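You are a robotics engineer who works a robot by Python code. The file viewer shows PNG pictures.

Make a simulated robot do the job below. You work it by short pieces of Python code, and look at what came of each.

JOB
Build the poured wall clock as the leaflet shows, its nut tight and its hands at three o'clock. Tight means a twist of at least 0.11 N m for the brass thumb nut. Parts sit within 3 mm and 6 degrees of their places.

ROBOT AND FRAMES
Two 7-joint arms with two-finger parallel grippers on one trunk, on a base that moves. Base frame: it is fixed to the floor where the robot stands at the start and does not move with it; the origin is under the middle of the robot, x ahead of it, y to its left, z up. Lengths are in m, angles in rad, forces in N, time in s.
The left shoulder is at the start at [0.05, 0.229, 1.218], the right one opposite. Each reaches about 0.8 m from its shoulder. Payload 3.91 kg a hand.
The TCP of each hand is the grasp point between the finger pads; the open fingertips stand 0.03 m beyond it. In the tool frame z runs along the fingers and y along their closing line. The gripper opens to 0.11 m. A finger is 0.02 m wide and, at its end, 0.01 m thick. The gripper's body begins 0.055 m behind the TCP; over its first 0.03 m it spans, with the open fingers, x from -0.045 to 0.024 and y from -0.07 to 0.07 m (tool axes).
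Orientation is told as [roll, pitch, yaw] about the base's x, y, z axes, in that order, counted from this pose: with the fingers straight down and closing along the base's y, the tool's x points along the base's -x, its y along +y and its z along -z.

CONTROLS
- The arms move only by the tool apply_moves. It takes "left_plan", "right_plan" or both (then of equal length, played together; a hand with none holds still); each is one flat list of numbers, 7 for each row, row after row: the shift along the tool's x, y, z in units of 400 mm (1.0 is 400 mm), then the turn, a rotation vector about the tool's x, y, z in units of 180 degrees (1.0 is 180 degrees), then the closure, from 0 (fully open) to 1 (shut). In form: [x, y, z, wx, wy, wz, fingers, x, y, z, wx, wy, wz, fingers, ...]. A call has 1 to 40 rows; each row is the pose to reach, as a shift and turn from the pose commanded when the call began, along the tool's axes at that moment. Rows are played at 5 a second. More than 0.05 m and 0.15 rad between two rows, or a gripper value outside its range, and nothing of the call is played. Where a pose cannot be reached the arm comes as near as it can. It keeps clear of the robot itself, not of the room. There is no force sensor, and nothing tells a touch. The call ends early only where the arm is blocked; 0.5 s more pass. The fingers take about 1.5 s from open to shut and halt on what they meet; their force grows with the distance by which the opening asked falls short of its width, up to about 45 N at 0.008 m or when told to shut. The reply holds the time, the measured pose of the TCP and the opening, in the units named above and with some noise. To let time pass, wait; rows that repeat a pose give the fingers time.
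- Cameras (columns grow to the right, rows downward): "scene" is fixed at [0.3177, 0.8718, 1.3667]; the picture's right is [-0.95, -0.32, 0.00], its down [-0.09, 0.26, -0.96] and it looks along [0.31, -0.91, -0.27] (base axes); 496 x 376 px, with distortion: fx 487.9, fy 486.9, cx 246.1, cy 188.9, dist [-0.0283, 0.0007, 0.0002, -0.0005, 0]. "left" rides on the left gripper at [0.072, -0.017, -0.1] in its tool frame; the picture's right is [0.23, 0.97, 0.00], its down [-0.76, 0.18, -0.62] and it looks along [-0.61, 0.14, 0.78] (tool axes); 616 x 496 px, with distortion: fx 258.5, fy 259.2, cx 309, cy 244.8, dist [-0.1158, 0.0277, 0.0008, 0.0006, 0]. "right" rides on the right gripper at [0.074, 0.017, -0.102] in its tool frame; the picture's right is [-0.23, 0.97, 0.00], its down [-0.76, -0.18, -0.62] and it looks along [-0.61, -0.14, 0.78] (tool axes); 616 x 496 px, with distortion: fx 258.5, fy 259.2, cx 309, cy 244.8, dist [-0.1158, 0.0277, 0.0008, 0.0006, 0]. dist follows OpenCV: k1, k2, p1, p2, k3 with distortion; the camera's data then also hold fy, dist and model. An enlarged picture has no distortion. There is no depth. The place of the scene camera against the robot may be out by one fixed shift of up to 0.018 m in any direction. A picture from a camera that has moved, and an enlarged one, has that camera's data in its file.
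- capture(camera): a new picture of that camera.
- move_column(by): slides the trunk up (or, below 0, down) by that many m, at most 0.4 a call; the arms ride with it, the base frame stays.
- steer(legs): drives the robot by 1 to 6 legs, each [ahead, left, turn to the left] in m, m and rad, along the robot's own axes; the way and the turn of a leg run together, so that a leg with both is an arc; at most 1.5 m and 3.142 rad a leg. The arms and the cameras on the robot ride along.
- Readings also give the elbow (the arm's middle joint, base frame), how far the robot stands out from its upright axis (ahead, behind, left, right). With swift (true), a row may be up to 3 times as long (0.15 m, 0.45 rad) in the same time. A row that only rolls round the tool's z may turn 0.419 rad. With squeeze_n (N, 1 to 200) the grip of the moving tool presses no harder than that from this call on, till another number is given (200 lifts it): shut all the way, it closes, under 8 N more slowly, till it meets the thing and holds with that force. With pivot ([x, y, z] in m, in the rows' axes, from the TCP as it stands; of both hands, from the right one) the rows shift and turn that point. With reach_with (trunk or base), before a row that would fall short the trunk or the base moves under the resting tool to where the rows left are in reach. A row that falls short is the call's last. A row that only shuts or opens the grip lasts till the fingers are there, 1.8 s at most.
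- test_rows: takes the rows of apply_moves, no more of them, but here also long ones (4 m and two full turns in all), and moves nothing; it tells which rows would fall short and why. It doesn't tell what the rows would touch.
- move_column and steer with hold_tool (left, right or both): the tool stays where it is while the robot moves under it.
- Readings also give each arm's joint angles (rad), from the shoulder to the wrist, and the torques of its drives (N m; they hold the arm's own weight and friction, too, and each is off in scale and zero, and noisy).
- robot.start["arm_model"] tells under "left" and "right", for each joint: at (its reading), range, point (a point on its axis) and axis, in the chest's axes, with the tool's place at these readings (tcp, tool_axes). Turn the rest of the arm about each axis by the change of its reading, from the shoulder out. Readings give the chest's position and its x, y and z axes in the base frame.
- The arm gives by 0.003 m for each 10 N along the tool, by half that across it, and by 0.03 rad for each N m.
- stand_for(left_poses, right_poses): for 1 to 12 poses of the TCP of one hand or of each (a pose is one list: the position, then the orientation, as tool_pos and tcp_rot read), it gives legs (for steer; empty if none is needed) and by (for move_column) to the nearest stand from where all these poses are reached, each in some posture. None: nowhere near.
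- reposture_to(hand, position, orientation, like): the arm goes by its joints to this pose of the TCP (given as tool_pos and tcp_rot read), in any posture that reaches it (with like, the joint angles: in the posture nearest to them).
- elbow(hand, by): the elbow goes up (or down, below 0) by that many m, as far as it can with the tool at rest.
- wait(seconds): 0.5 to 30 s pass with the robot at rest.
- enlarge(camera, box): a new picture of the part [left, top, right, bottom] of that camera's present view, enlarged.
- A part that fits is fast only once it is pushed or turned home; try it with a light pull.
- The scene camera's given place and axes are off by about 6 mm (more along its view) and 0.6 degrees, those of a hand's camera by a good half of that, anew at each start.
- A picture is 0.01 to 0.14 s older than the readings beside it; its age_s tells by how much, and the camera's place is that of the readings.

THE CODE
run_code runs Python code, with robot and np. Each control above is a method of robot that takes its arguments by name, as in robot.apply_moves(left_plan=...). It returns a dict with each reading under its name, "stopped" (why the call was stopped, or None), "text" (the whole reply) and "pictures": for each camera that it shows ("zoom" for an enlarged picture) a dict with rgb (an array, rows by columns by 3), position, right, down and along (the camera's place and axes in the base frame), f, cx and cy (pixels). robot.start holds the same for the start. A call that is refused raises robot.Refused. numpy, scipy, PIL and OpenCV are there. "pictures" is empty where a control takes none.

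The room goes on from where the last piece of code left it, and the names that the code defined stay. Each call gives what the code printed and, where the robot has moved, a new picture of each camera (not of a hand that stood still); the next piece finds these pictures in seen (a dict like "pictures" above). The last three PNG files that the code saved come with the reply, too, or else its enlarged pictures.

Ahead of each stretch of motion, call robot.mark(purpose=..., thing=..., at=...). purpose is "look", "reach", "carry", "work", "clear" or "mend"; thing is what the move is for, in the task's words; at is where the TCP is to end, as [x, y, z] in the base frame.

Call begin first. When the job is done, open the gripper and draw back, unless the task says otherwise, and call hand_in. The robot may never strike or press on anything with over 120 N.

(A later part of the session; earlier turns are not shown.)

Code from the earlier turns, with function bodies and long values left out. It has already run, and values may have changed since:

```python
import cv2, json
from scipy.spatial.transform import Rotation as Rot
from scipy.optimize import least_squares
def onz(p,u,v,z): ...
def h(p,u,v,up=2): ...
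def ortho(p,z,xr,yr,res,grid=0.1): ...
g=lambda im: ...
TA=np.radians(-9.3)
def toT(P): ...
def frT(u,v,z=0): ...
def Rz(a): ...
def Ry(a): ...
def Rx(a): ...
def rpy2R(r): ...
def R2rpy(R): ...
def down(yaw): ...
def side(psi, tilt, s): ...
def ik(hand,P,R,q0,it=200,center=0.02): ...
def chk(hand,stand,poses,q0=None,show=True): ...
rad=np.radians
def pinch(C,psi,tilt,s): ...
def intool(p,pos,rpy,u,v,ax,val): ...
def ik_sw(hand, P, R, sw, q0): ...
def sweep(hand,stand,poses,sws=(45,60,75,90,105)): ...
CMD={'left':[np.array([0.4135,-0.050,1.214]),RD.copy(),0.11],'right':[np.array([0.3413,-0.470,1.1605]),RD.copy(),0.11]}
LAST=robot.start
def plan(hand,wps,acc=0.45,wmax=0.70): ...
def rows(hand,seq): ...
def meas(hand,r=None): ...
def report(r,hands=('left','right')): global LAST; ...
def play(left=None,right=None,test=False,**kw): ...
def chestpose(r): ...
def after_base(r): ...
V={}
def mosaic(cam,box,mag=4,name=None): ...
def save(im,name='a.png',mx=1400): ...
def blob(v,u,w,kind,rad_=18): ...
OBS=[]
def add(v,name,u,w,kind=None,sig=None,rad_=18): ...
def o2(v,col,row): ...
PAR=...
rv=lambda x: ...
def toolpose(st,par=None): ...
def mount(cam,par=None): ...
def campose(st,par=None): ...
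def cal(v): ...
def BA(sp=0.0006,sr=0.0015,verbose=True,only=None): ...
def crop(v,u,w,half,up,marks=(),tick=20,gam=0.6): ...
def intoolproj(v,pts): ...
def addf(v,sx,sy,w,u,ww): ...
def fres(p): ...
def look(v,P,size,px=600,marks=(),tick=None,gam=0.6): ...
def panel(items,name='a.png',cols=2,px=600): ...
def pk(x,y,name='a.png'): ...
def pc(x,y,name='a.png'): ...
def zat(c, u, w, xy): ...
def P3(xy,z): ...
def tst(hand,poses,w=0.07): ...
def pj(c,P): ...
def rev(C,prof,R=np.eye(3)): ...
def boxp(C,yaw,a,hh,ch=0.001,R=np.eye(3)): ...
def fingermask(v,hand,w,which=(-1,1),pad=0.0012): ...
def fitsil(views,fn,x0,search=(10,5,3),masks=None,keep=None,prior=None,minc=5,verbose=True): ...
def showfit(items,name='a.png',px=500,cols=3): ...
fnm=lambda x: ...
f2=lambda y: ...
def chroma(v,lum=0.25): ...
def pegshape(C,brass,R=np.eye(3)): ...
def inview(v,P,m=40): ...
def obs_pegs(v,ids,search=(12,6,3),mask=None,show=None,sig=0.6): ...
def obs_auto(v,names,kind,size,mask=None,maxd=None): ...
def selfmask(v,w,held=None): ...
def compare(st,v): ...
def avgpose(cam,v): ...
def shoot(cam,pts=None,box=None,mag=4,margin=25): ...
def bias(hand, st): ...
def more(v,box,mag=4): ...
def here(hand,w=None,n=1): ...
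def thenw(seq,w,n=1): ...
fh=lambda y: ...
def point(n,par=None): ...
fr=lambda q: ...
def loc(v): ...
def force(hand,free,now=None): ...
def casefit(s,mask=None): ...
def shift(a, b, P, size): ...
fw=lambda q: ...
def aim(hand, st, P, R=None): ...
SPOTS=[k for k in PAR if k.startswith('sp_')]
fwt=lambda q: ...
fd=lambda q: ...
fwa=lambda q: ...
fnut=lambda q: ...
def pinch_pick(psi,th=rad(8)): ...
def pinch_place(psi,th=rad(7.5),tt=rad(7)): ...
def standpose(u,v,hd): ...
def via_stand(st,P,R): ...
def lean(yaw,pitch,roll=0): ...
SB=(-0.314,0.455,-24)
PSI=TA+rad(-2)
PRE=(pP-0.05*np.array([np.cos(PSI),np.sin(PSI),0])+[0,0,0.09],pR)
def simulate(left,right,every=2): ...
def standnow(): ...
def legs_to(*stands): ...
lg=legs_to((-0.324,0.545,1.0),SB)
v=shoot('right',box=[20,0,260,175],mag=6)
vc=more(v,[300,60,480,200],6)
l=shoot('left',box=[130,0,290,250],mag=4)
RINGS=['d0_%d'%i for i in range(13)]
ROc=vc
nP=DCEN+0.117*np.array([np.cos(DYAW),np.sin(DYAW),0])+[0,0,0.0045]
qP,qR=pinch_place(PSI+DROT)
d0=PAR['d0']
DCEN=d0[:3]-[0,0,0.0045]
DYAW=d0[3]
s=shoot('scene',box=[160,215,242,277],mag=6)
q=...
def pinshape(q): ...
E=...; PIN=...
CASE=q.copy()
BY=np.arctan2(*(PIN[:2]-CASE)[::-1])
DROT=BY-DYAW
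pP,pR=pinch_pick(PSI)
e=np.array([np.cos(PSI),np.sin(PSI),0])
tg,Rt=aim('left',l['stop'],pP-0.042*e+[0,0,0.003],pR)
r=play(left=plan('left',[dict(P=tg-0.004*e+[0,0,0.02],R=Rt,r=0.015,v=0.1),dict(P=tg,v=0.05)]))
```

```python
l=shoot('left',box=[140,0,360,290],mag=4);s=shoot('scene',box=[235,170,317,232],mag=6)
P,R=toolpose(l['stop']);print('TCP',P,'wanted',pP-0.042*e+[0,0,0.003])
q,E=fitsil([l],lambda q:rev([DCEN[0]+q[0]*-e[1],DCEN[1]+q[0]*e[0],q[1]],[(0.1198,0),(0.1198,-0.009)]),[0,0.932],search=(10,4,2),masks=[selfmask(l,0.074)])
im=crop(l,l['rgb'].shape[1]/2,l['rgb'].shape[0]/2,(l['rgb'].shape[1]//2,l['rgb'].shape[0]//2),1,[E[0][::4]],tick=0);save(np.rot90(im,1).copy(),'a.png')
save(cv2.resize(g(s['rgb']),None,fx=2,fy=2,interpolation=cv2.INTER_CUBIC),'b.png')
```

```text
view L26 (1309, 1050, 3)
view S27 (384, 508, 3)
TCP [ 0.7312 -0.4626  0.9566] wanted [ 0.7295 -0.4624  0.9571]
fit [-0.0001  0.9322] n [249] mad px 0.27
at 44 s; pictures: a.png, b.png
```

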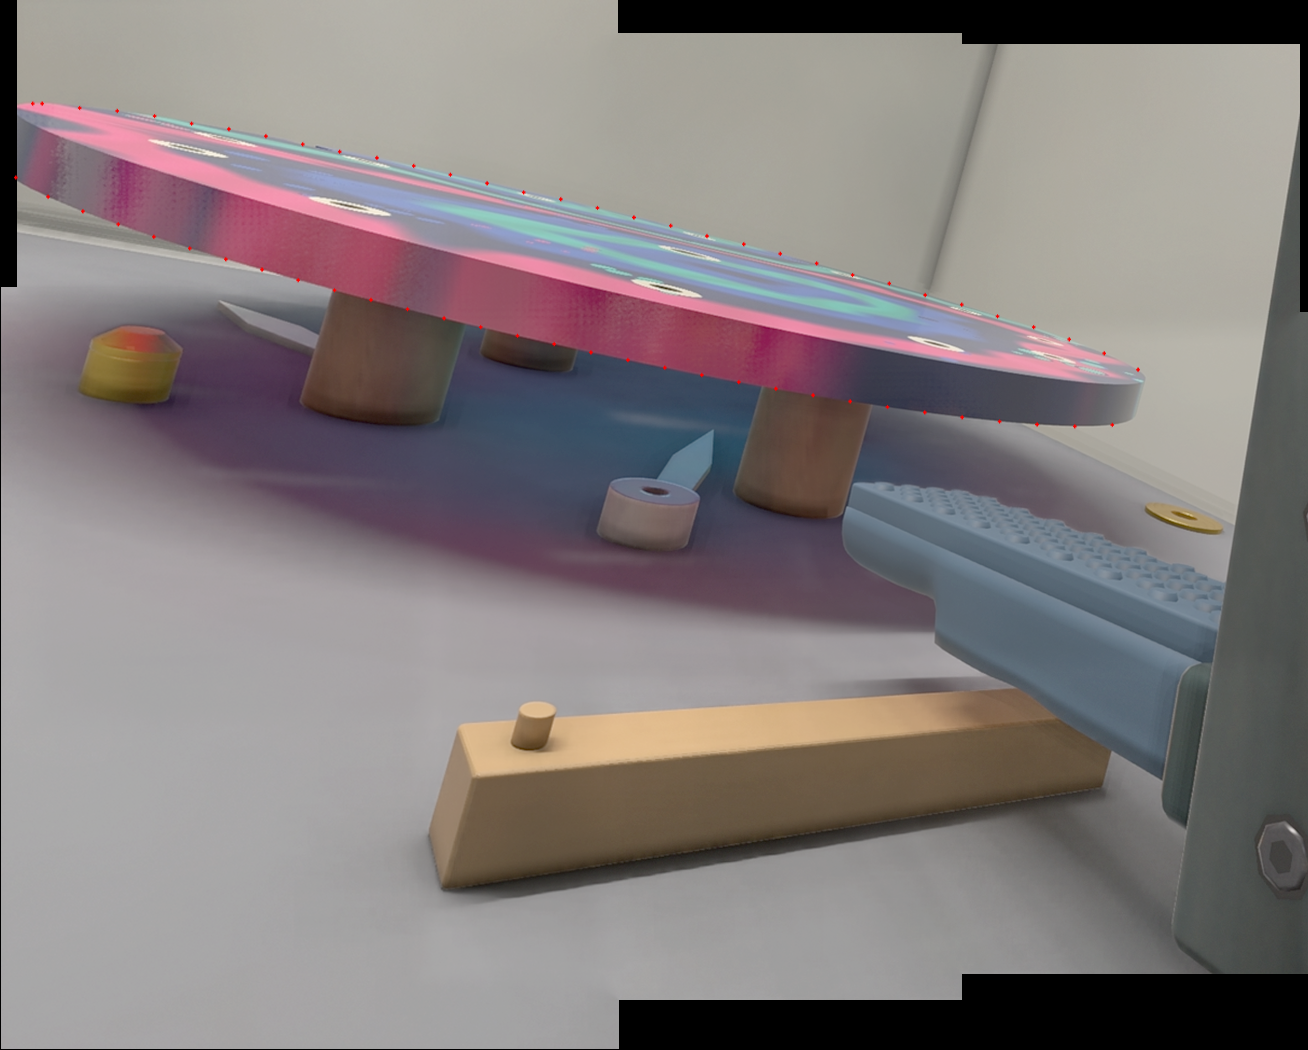

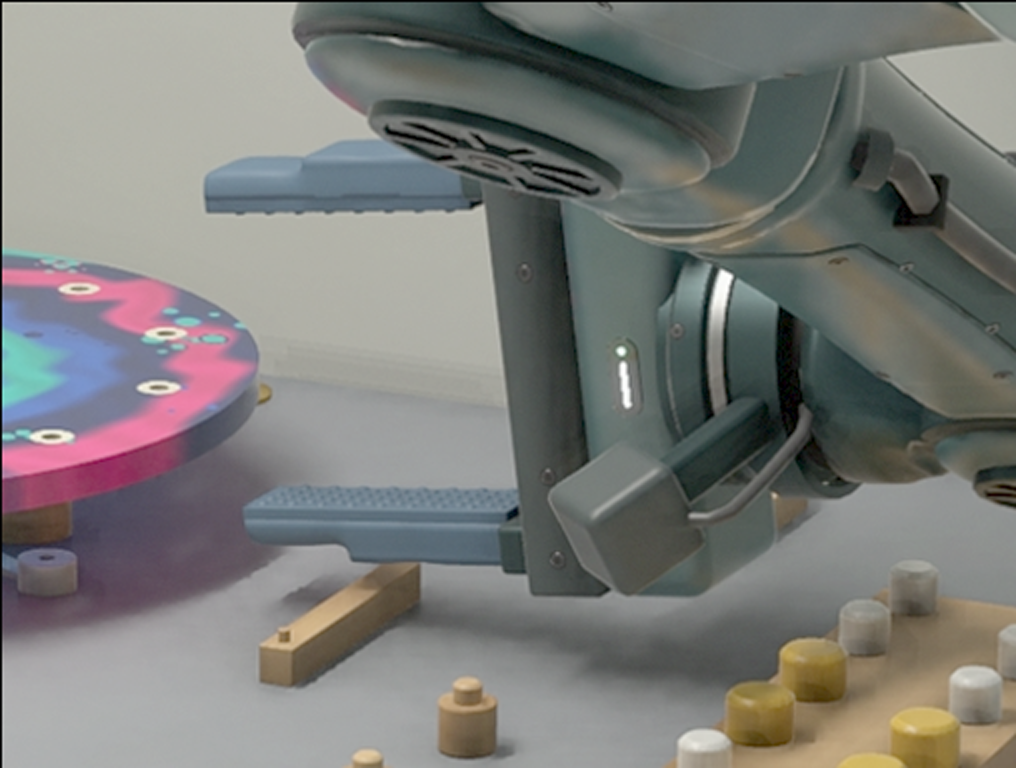

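```python
tg,Rt=aim('left',l['stop'],pP+[0,0,0.0005],pR)
sq=plan('left',[dict(P=tg,v=0.05)])
sq+=[(tg,sq[-1][1],w_) for w_ in(0.066,0.056,0.046,0.036,0.026,0.017,0.010)]+[(tg,sq[-1][1],0.0)]*2
FREE=LAST
r=play(left=sq,squeeze_n=200);print(force('left',FREE))
s=shoot('scene',box=[172,165,290,232],mag=6);save(cv2.resize(g(s['rgb']),None,fx=1.6,fy=1.6,interpolation=cv2.INTER_CUBIC),'a.png')
```

```text
t 48.6 stopped None chest [0.2383, -0.1079, 1.2204]
  left [ 0.7707 -0.4695  0.9549] err mm [-0.3  1.1 -0.7] rot [ 0.004 -0.005  0.   ] w 0.0089 q [1.285, -0.208, -2.066, 0.845, 0.159, -1.44, 0.494] elbT [0.047 0.456 1.126] tq [13.56, -1.84, 4.2, -1.52, -0.96, -0.54, 0.03]
  extra {"left joints allow a turn about the tool's z of": [3.665, -2.793]}
(array([-0.4, -0.4, -0.5]), array([-0.01,  0.02,  0.01]))
view S28 (410, 721, 3)
at 49 s; pictures: scene, left, a.png
```

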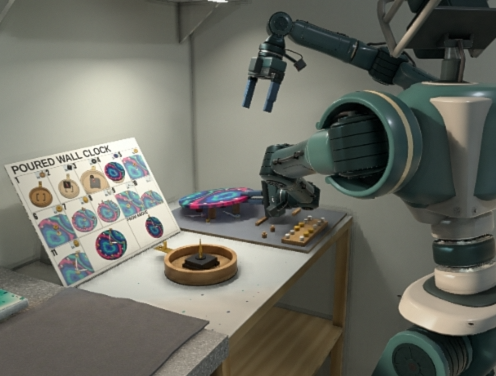

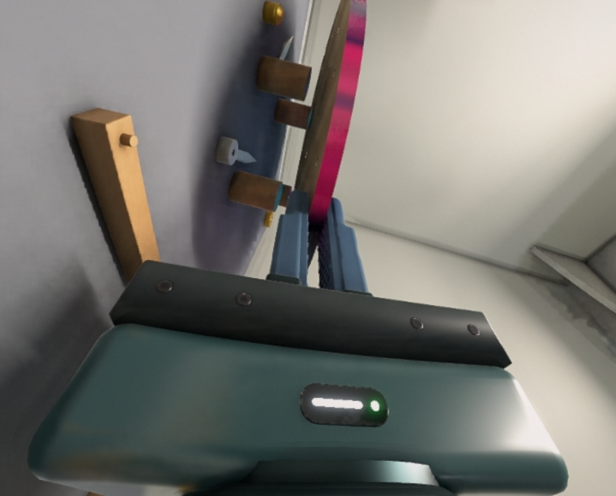

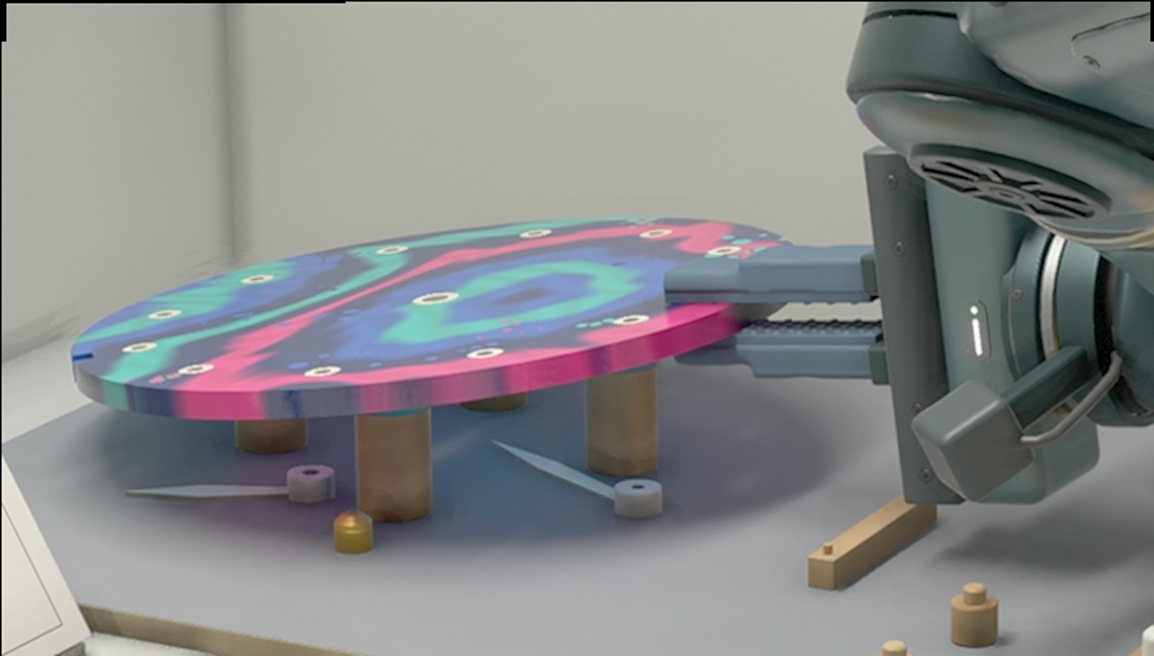

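```python
P,R=meas('left');FREE=LAST
robot.mark(purpose='carry',thing='dial onto the shaft',at=list(pinch_place(PSI+DROT)[0]))
r=play(left=plan('left',[dict(P=CMD['left'][0]-0.006*e+[0,0,0.035],v=0.06)]));print(force('left',FREE))
RL=np.array([[0,0,0]]+[[0.0978*np.cos(-i*np.pi/6),0.0978*np.sin(-i*np.pi/6),0] for i in range(1,13)])
def dialpose(views,C,Rd,masks=None,verbose=True,size=0.012):
    x=np.r_[C,0,0,0]
    for rnd in range(3):
        ob=[];Q=RL@(rv(x[3:])@Rd).T+x[:3]
        for j,vv in enumerate(views):
            c=cal(vv)
            for i,Pq in enumerate(Q):
                if not inview(vv,Pq,12): continue
                u,w=pj(c,Pq)[0];s_=(size*(1.5 if rnd==0 else 1))*c['f']/((Pq-c['position'])@c['along'])
                b=blob(vv,u,w,'ring',int(s_))
                if b is not None and np.hypot(b[0]-u,b[1]-w)<(0.6 if rnd==0 else 0.12)*s_: ob.append((c,i,np.array(b),j))
        f=lambda y:np.concatenate([pj(c,RL[i]@(rv(y[3:])@Rd).T+y[:3])[0]-b for c,i,b,j in ob])
        s_=least_squares(f,x,x_scale=0.001,loss='cauchy',f_scale=1.5 if rnd==0 else 0.4);x=s_.x
    Rn=rv(x[3:])@Rd
    if verbose: print('dial',x[:3],'tilt',np.degrees(np.arccos(Rn[2,2])).round(2),'toward',np.degrees(np.arctan2(Rn[1,2],Rn[0,2])).round(0),'yaw',np.degrees(np.arctan2(Rn[1,0],Rn[0,0])).round(2),'n',[sum(o[3]==j for o in ob) for j in range(len(views))],'mad',np.median(np.abs(s_.fun)).round(2))
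    return x[:3],Rn
s=shoot('scene',box=[172,165,260,227],mag=6)
P,R=meas('left');C0=P+R@[0,0.0045,0.123];ax=np.cross([0,0,1],e);Rd0=rv(ax*rad(8.7))@Rz(DYAW)
C1,R1_=dialpose([s],C0,Rd0);print('in tool',R.T@(C1-P),np.degrees(Rot.from_matrix(R.T@R1_@(pR.T@rv(ax*rad(8))@Rz(DYAW)).T).as_rotvec()))
```

```text
t 50.0 stopped None chest [0.2384, -0.108, 1.22]
  left [ 0.7639 -0.4686  0.9891] err mm [-1.3  0.8 -1.5] rot [ 0.002 -0.003  0.   ] w 0.0089 q [1.372, -0.168, -2.047, 0.99, 0.202, -1.513, 0.473] elbT [0.064 0.462 1.154] tq [15.39, -1.73, 4.87, -1.98, -1.61, -0.88, 0.04]
  extra {"left joints allow a turn about the tool's z of": [3.665, -2.967]}
(array([-0.1, -0.2, -3.6]), array([0.02, 0.03, 0.02]))
view S29 (384, 541, 3)
dial [ 0.883  -0.4893  0.9762] tilt 8.09 toward -10.0 yaw 31.65 n [8] mad 0.12
in tool [0.0029 0.0038 0.1215] [ 0.1929 -0.306  -0.2224]
at 50 s; pictures: scene, left, 272_zoom.png, 273_zoom.png
```

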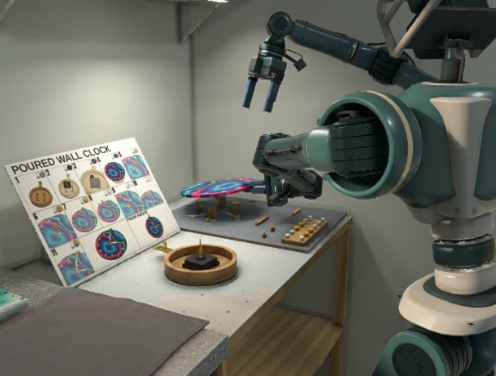

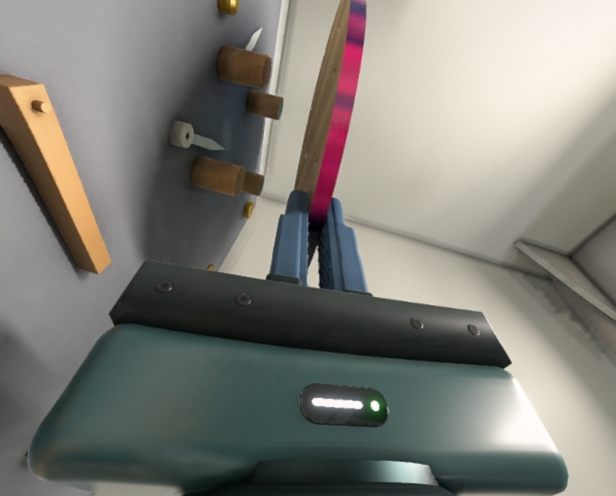

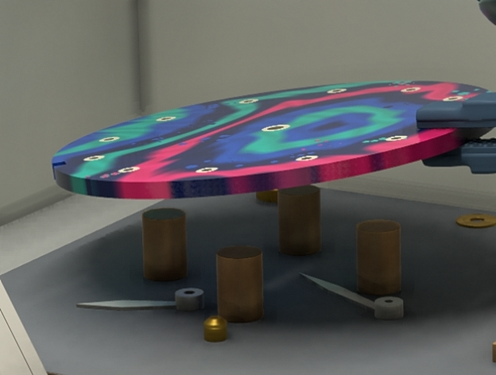

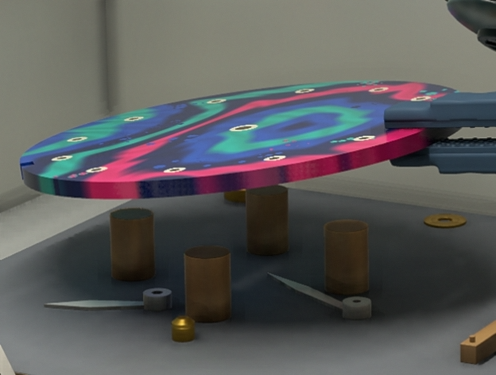

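```python
P,R=meas('left');HIN=np.array([0.0015,0.004,0.1225]);RIN=R.T@R1_
def tool_for(C,psi,th,Rd=None):
    Rt=side(psi,th,-1) if Rd is None else Rd@RIN.T
    return np.array(C)-Rt@HIN,Rt
def dialR(th,yaw=None):
    ps=PSI+DROT;return rv(np.cross([0,0,1],[np.cos(ps),np.sin(ps),0])*th)@Rz(BY if yaw is None else yaw)
bP=CMD['left'][0]-P;bP=np.array([0.001,-0.0005,0.0015])
W_=[tool_for(frT(0.305,0.255,0.99),PSI+DROT*0.25,rad(8)),tool_for(frT(0.24,0.42,0.992),PSI+DROT*0.68,rad(7.5)),tool_for(P3(CASE,0.99),0,0,dialR(rad(7.3))),tool_for(P3(CASE,0.9755),0,0,dialR(rad(7.3)))]
sq=plan('left',[dict(P=W_[0][0]+bP,R=W_[0][1],r=0.04,v=0.12),dict(P=W_[1][0]+bP,R=W_[1][1],r=0.07,v=0.13),dict(P=W_[2][0]+bP,R=W_[2][1],r=0.01,v=0.12),dict(P=W_[3][0]+bP,R=W_[3][1],v=0.04)],acc=0.25,wmax=0.4)
print(np.array(simulate(sq,here('right'))))
t_=play(left=sq,test=True)
if 'every row' in t_['text']: r=play(left=sq)
```

```text
[0.077 0.076 0.081 0.088 0.098 0.108 0.123 0.141 0.149 0.157 0.168 0.182 0.198 0.215 0.234 0.252 0.272 0.289 0.305 0.321 0.337 0.338 0.338 0.338]
24 rows: every row is in reach
t 55.1 stopped None chest [0.2385, -0.1078, 1.2209]
  left [0.7052 0.0108 0.9867] err mm [-1.3  0.6 -1.5] rot [ 0.002 -0.004  0.003] w 0.0089 q [1.129, 1.852, -2.126, 2.19, -1.986, -0.719, 1.433] elbT [-0.114  0.946  1.24 ] tq [1.15, 3.91, 5.47, 2.38, -0.13, -1.76, -0.08]
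  extra {"left joints allow a turn about the tool's z of": [5.061, -1.571]}
at 55 s; pictures: scene, left
```

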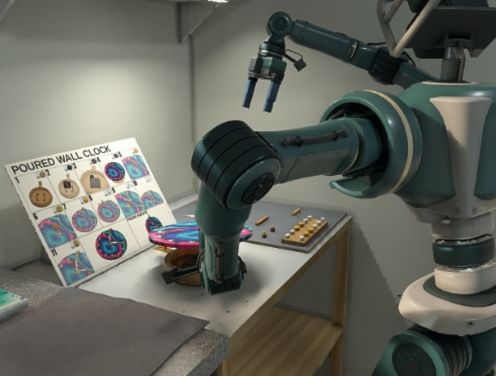

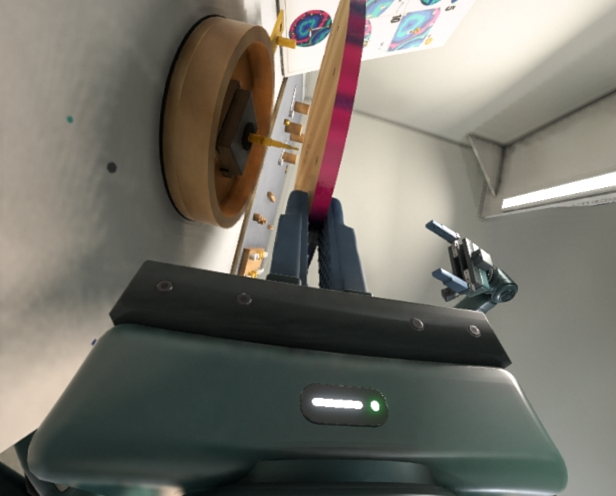

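```python
v=shoot('right',box=[300,0,520,200],mag=6);vl=more(v,[0,0,330,140],4);l=shoot('left',box=[230,10,370,210],mag=6)
print(obs_auto(v,SPOTS,'spot',0.005),obs_auto(vl,SPOTS,'spot',0.005))
save(g(v['rgb']),'a.png');save(g(vl['rgb']),'b.png');save(np.rot90(g(l['rgb']),1).copy(),'c.png')
```

```text
view R30 (1412, 1558, 3)
view L31 (1354, 997, 3)
['sp_b', 'sp_c', 'sp_d', 'sp_e', 'sp_f', 'sp_g', 'sp_j', 'sp_k', 'sp_l', 'sp_m', 'sp_n', 'sp_o', 'sp_t'] ['sp_q', 'sp_p']
at 55 s; pictures: a.png, b.png, c.png
```

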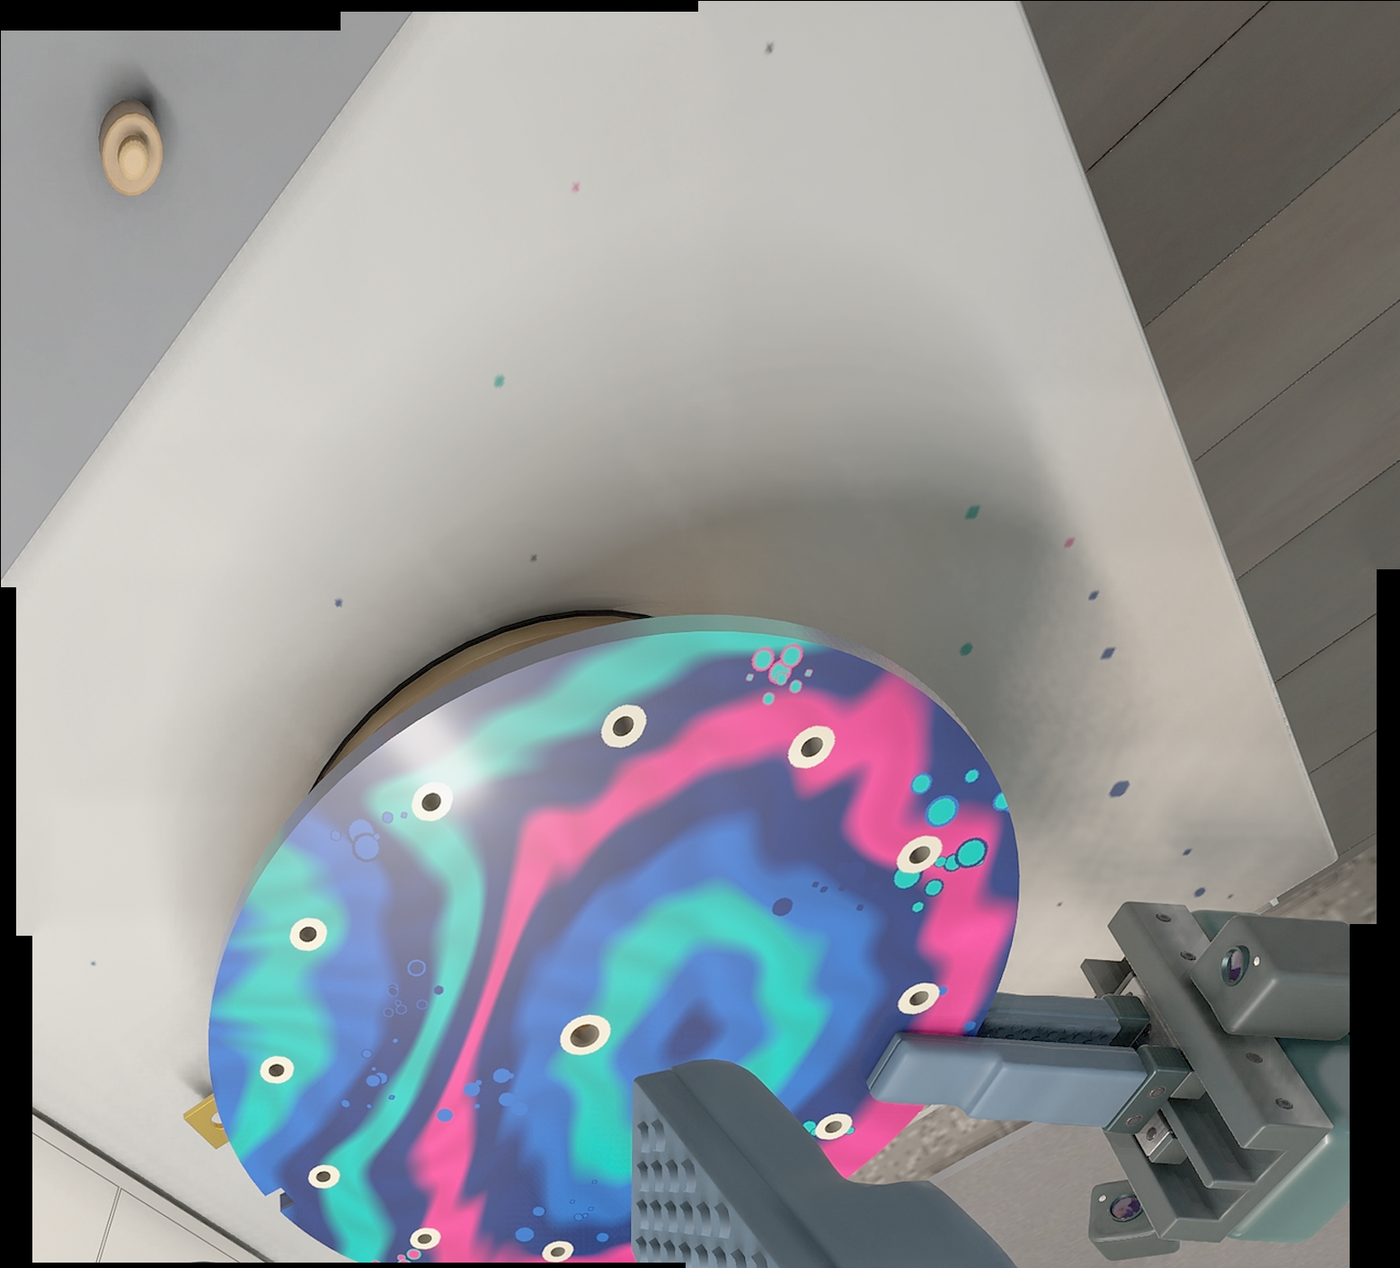

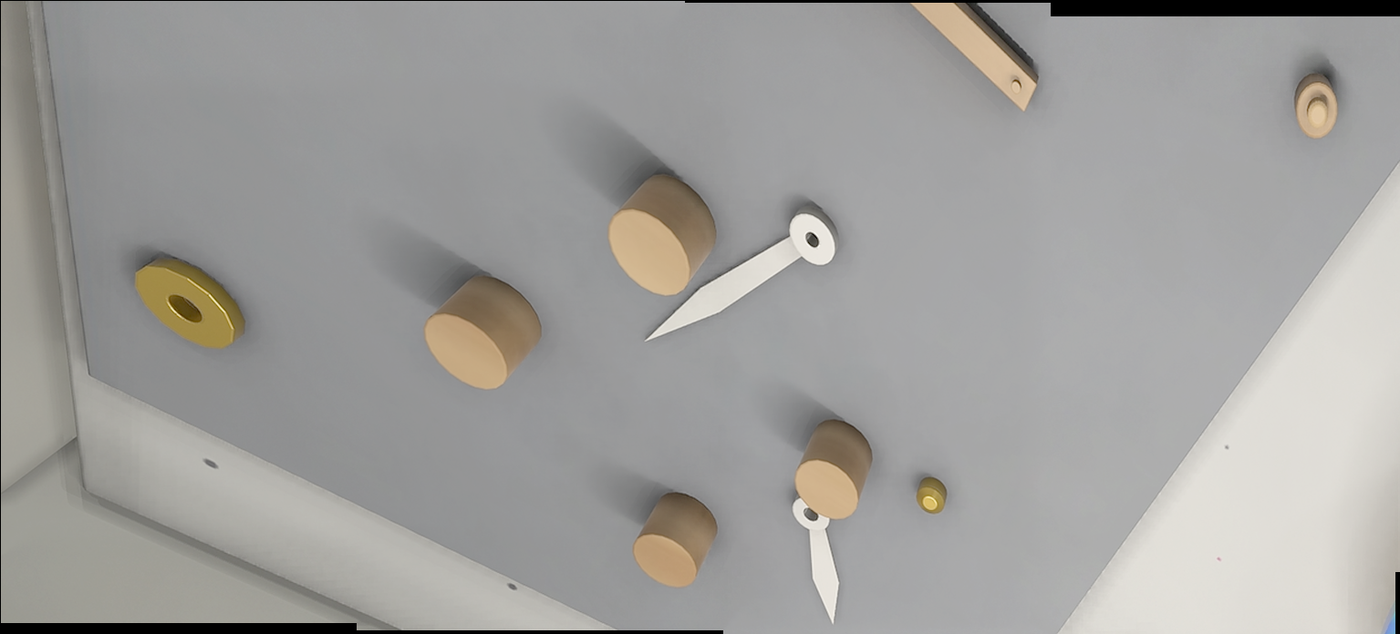

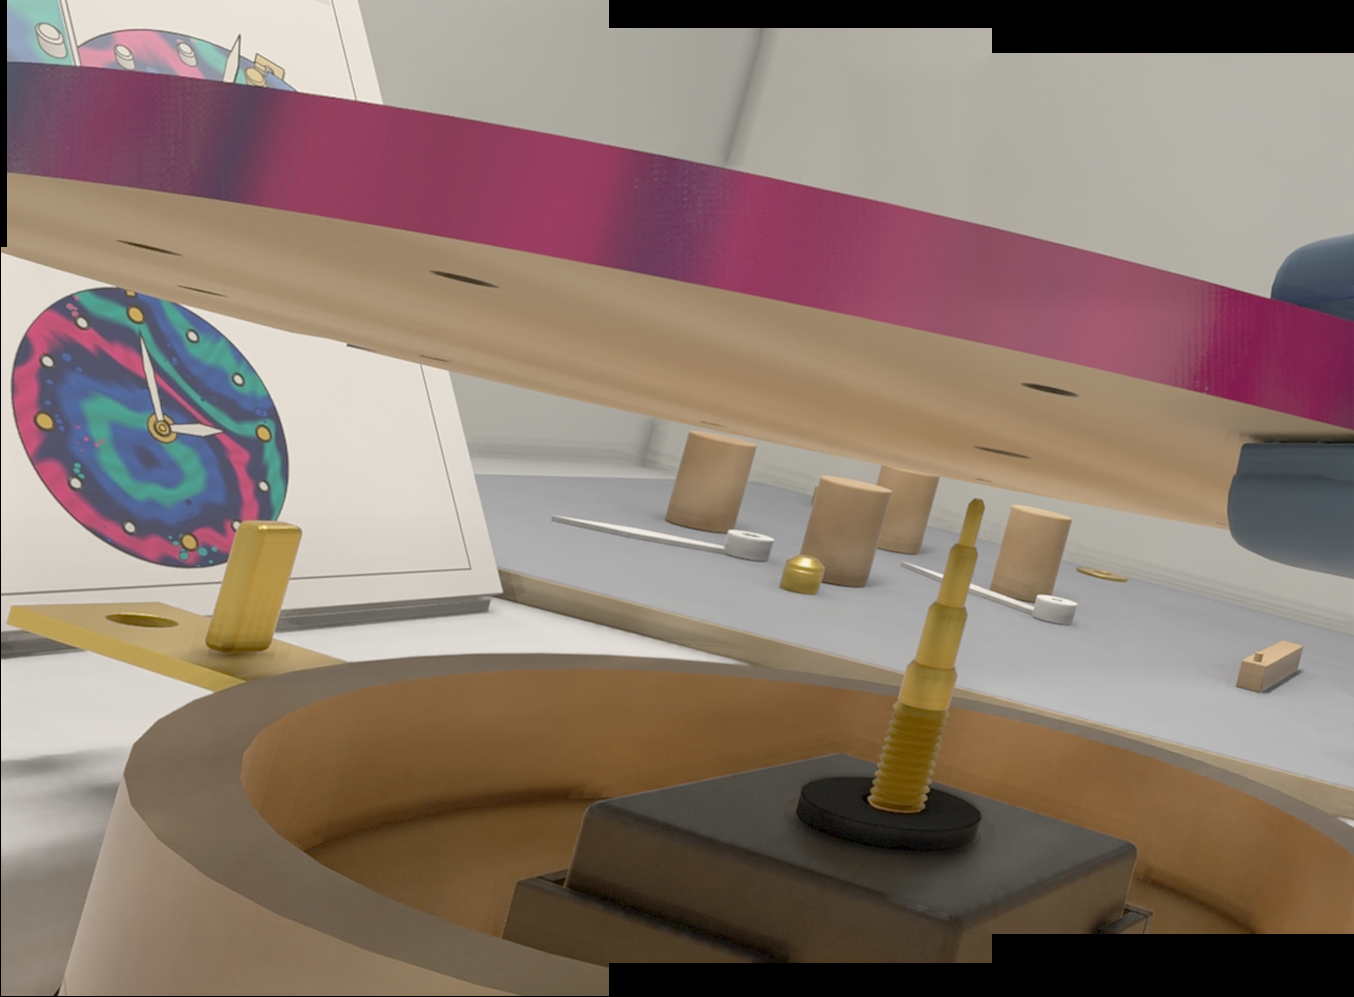

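```python
BA(sp=0.0009,sr=0.0013,verbose=False);print(PAR['e_'+v['stop']])
q,E=fitsil([ROc,V['S25'],V['R17']],lambda q:rev([q[0],q[1],0.912],[(0.0039,0),(0.0039,0.013)]),CASE,search=(3,2),keep=lambda j,p,n:(n[:,1]<0.3) if j!=1 else (n[:,1]>-0.2));CASE=q.copy()
P,R=meas('left');C2,R2=dialpose([v],P+R@HIN,R@RIN)
print('mid-hole minus shaft',1000*((C2-0.0045*R2[:,2])[:2]-CASE),'notch - pin',1000*Rz(-BY)@np.r_[(C2+R2@[0.1166,0,-0.0045])[:2]-PIN[:2],0])
cl_=cal(l);Wd=l['rgb'].shape[1]
def unrot(x,y): return cl_,Wd-1-y,x
print('hole underside',pj(cl_,C2-0.009*R2[:,2]),unrot(1002,452)[1:],'tip',zat(*unrot(977,499),CASE))
for nm,a,b_ in[('pin',(966,515),(984,519)),('s2',(950,550),(977,554)),('s3',(929,608),(968,612)),('s4',(908,664),(958,668)),('thr top',(897,704),(951,710)),('thr low',(872,795),(927,801))]:
    A_=zat(*unrot(*a),CASE);B_=zat(*unrot(*b_),CASE);print(nm,round((A_[0]+B_[0])/2,4),'dia',round(abs(A_[1]-B_[1]),4),'off',round((A_[1]+B_[1])/2,4))
panel([(l,P3(CASE,0.922),0.03),(l,P3(CASE,0.947),0.03)],'a.png',px=700)
```

```text
[-0.0001 -0.0002 -0.0003 -0.0003 -0.0006 -0.    ]
fit [ 0.7684 -0.0939] n [47, 58, 94] mad px 0.70
dial [ 0.7679 -0.097   0.9746] tilt 7.27 toward -62.0 yaw -16.5 n [9] mad 0.14
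mid-hole minus shaft [-0.7118 -2.5442] notch - pin [-0.4447 -1.3791  0.    ]
hole underside [[ 535.8975 1004.235 ]] (544, 1002) tip (np.float64(0.9594), -0.0009)
pin 0.9567 dia 0.0026 off -0.0005
s2 0.9514 dia 0.0038 off -0.0008
s3 0.9426 dia 0.0054 off -0.0007
s4 0.9341 dia 0.0069 off -0.0007
thr top 0.928 dia 0.0074 off -0.0005
thr low 0.9143 dia 0.0076 off -0.0005
at 55 s; pictures: a.png
```

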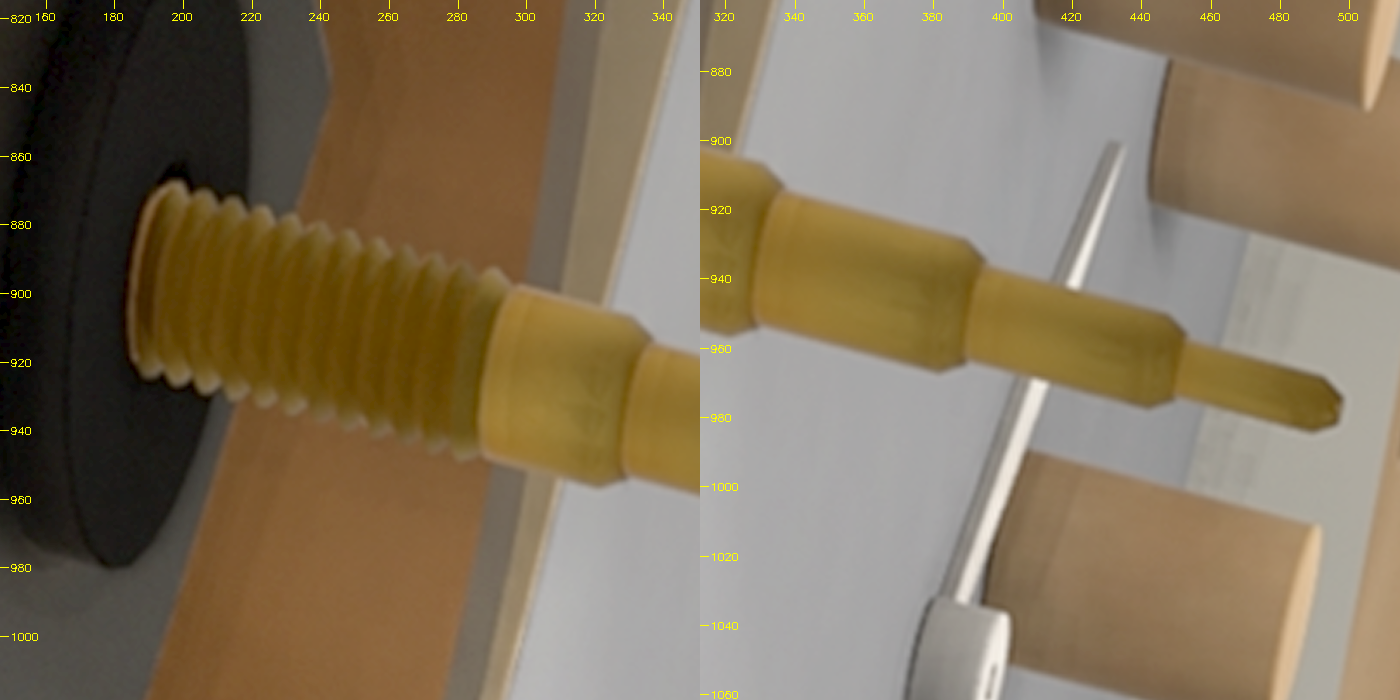

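```python
def move_dial(C,Rd,Cn,dyaw,dtilt=0.0):
    ps=PSI+DROT;D=Rz(dyaw)@rv(np.cross([0,0,1],[np.cos(ps),np.sin(ps),0])*dtilt)
    P,R=CMD['left'][:2];return np.array(Cn)+D@(P-C),D@R
mid=C2-0.0045*R2[:,2]
a=move_dial(mid,R2,P3(CASE+[0.0003,0],mid[2]-0.005),rad(-0.75));b_=move_dial(mid,R2,P3(CASE+[0.0003,0],0.9435),rad(-0.75))
FREE=LAST
r=play(left=plan('left',[dict(P=a[0],R=a[1],v=0.02,r=0.003),dict(P=b_[0],v=0.025)]));print(force('left',FREE))
def dialcheck():
    global v,l,C2,R2
    v=shoot('right',box=[300,30,520,200],mag=6);l=shoot('left',box=[235,0,340,200],mag=6)
    obs_auto(v,SPOTS,'spot',0.005);loc(v);P,R=meas('left');C2,R2=dialpose([v],P+R@HIN,R@RIN)
    print('mid-hole minus shaft',1000*((C2-0.0045*R2[:,2])[:2]-CASE),'notch - pin',1000*Rz(-BY)@np.r_[(C2+R2@[0.1166,0.0002,-0.0045])[:2]-PIN[:2],0],'notch underside z',(C2+R2@[0.1166,0,-0.009])[2])
    panel([(v,C2,0.04),(v,P3(PIN,0.925),0.05)],'a.png');save(np.rot90(g(l['rgb']),1).copy(),'b.png')
dialcheck()
```

```text
t 56.7 stopped None chest [0.2384, -0.1078, 1.2209]
  left [0.708  0.0151 0.9605] err mm [-1.   1.5 -1. ] rot [0.004 0.001 0.001] w 0.0089 q [1.103, 1.768, -2.173, 2.101, -1.986, -0.805, 1.428] elbT [-0.09   0.942  1.228] tq [1.7, 4.78, 5.1, 2.36, -0.27, -1.77, -0.02]
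  extra {"left joints allow a turn about the tool's z of": [4.538, -1.571]}
(array([ 1. , -2.1, -1.5]), array([-0.11, -0.14,  0.21]))
view R32 (1202, 1536, 3)
view L33 (1368, 774, 3)
pose corr [ 0.  -0.3 -0.1 -0.5 -0.3 -0.6]
dial [ 0.769  -0.0937  0.9484] tilt 7.32 toward -61.0 yaw -17.36 n [11] mad 0.13
mid-hole minus shaft [0.3622 0.7226] notch - pin [-0.4064  0.5122  0.    ] notch underside z 0.9287040488482552
at 57 s; pictures: scene, left, a.png, b.png
```

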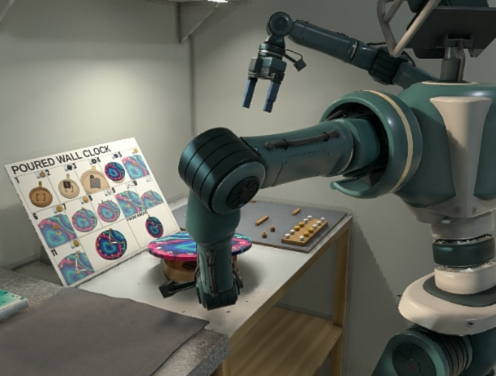

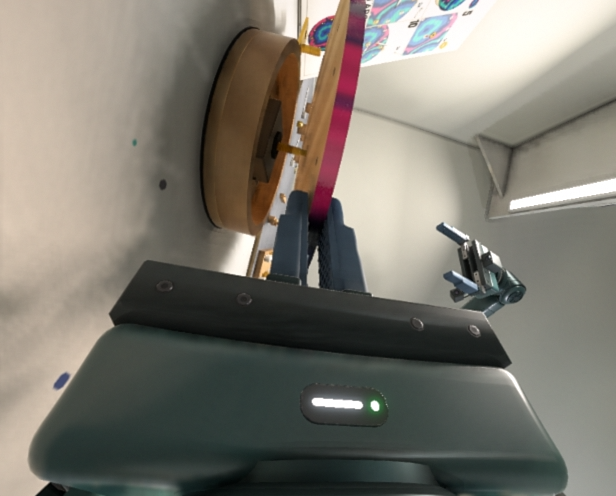

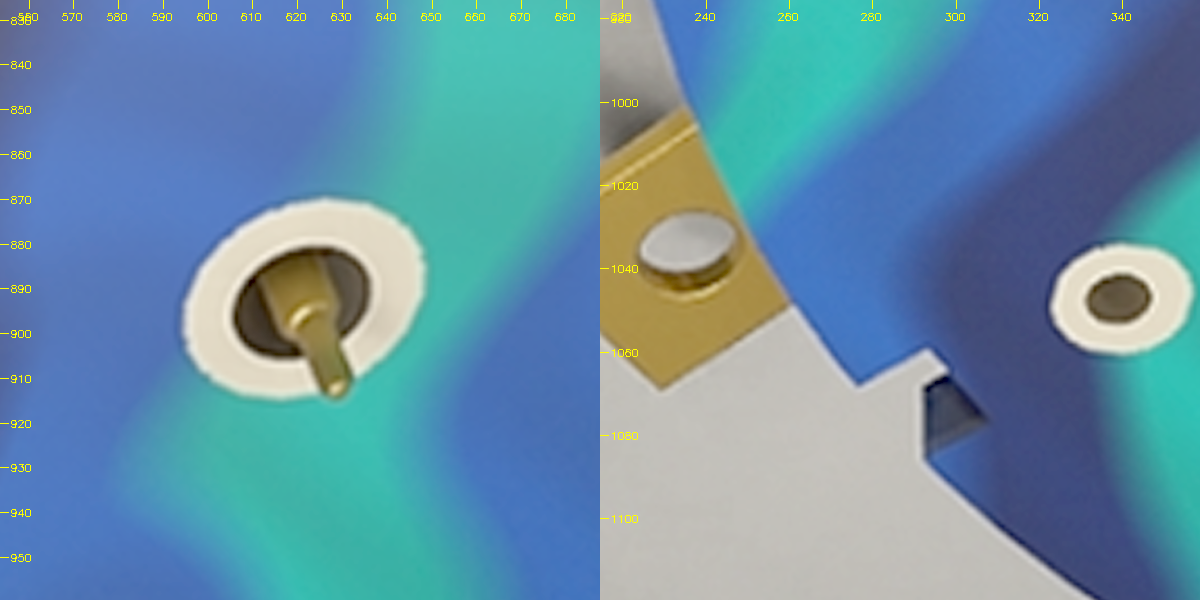

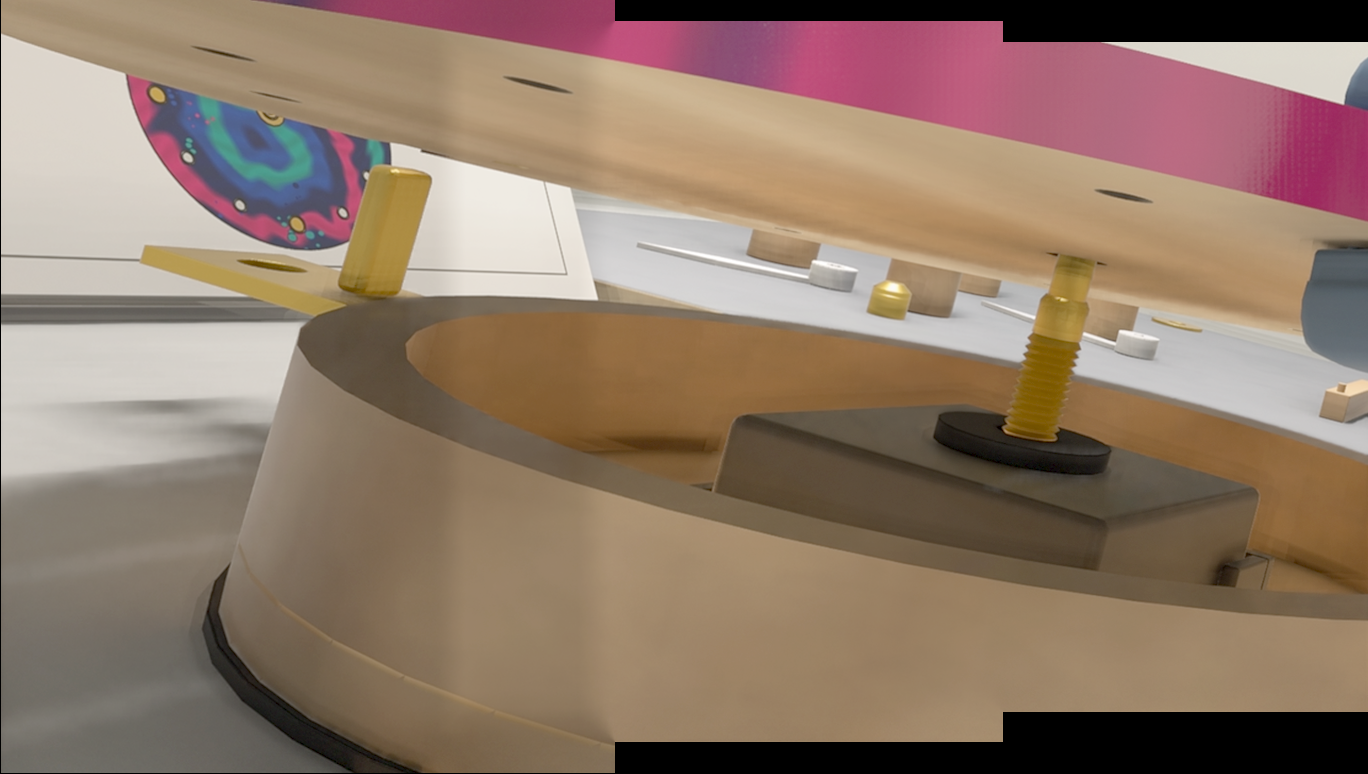

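```python
FREE=LAST
tg=CMD['left'][0]+[-0.0001,-0.0005,-0.0167]
r=play(left=plan('left',[dict(P=tg,v=0.015)]));print(force('left',FREE))
dialcheck()
```

```text
t 58.3 stopped None chest [0.2384, -0.1079, 1.2209]
  left [0.7076 0.0131 0.9442] err mm [-1.3  0.  -0.6] rot [0.004 0.001 0.003] w 0.0089 q [1.091, 1.709, -2.204, 2.059, -1.953, -0.855, 1.391] elbT [-0.079  0.941  1.224] tq [1.8, 4.04, 5.05, 2.24, -0.34, -1.81, 0.03]
  extra {"left joints allow a turn about the tool's z of": [4.363, -1.571]}
(array([-0.6,  0.7,  1.3]), array([0.26, 0.08, 0.13]))
view R34 (1202, 1536, 3)
view L35 (1368, 774, 3)
pose corr [ 0.  -0.3 -0.2 -0.4 -0.2 -0.6]
dial [ 0.7691 -0.0945  0.9329] tilt 7.33 toward -61.0 yaw -17.32 n [10] mad 0.11
mid-hole minus shaft [ 0.4956 -0.076 ] notch - pin [-0.0437 -0.1355  0.    ] notch underside z 0.9131562376426478
at 58 s; pictures: scene, left, a.png, b.png
```

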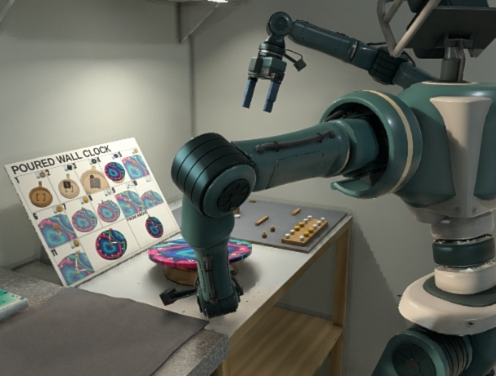

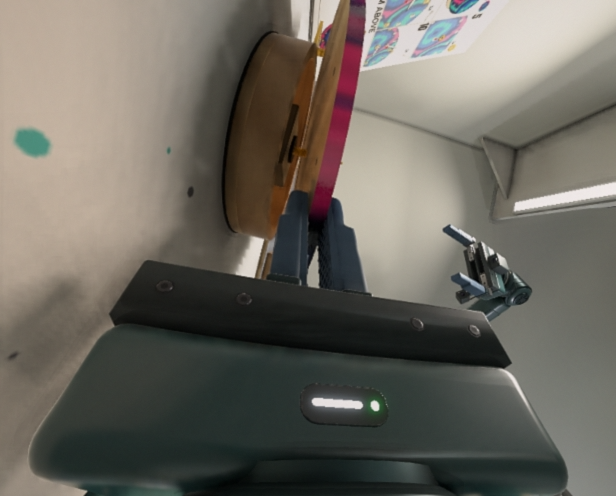

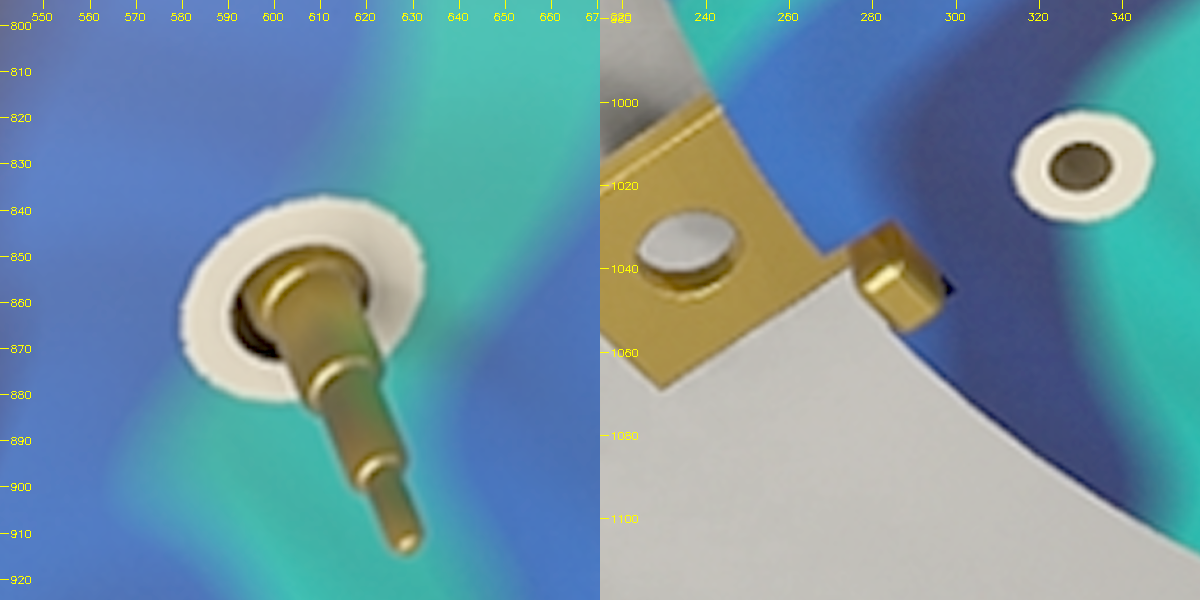

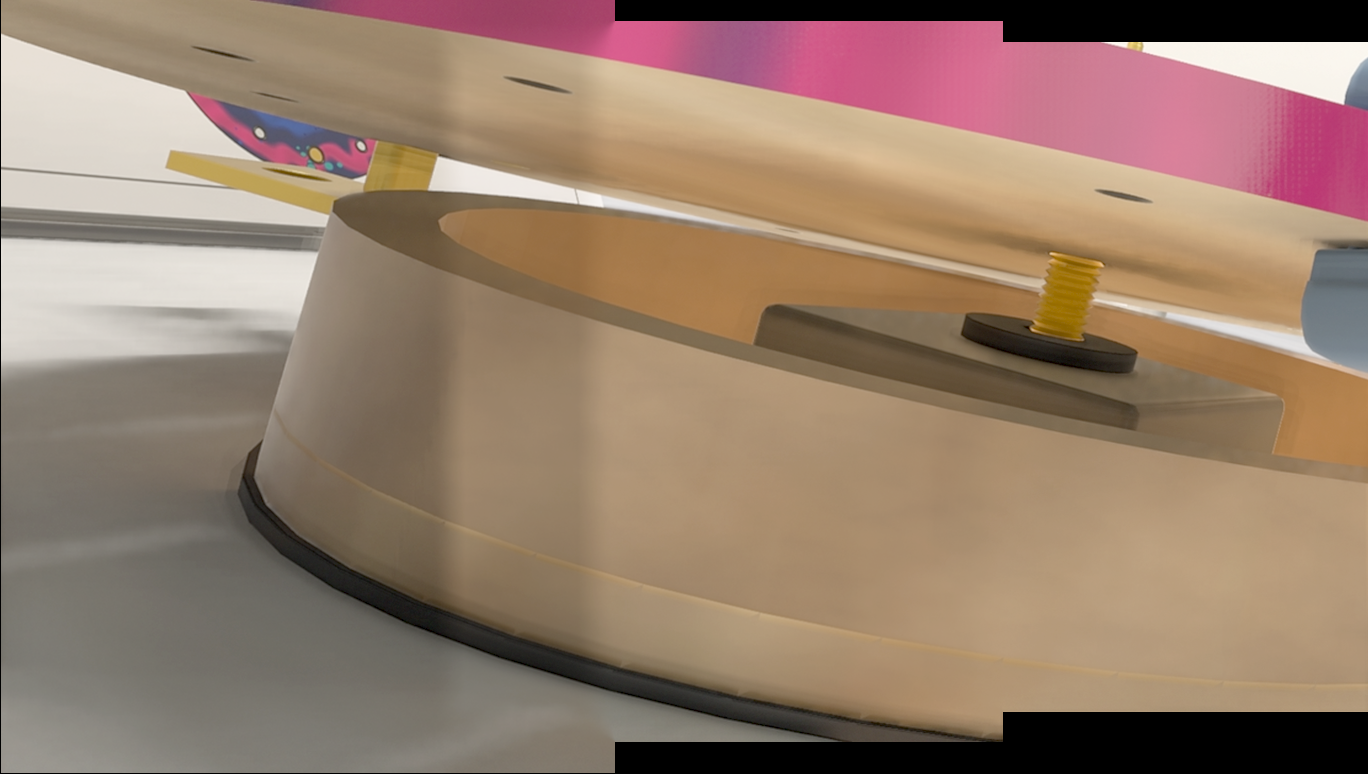

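```python
FREE=LAST;tg=CMD['left'][0]-[0,0,0.001];Rt=CMD['left'][1]
robot.mark(purpose='carry',thing='dial down onto the case',at=list(tg))
r=play(left=[(tg,Rt,w_) for w_ in(0.004,0.010,0.014,0.020,0.027,0.034,0.041,0.048,0.055,0.061,0.067,0.073)]);print(force('left',FREE))
v=shoot('right',box=[300,30,520,200],mag=6);l=shoot('left',box=[200,0,340,260],mag=4)
obs_auto(v,SPOTS,'spot',0.005);loc(v);C2,R2=dialpose([v],P3(CASE,0.9207),Rz(BY))
panel([(v,C2,0.04),(v,P3(PIN,0.925),0.05)],'a.png');save(np.rot90(g(l['rgb']),1).copy(),'b.png')
```

```text
t 61.4 stopped None chest [0.2382, -0.1079, 1.2209]
  left [0.7074 0.0133 0.9441] err mm [-1.5  0.2  0.3] rot [0.003 0.002 0.001] w 0.0727 q [1.087, 1.703, -2.204, 2.056, -1.95, -0.857, 1.391] elbT [-0.075  0.94   1.22 ] tq [1.53, 4.63, 4.2, 1.93, -0.15, -1.04, -0.04]
  extra {"left joints allow a turn about the tool's z of": [4.363, -1.571]}
(array([0.1, 0.3, 1.7]), array([-0.43, -0.15, -0.18]))
view R36 (1202, 1536, 3)
view L37 (1165, 745, 3)
pose corr [-0.  -0.3 -0.2 -0.3 -0.4 -0.5]
dial [ 0.7684 -0.0935  0.9212] tilt 0.01 toward 127.0 yaw -17.49 n [11] mad 0.23
at 61 s; pictures: scene, left, a.png, b.png
```

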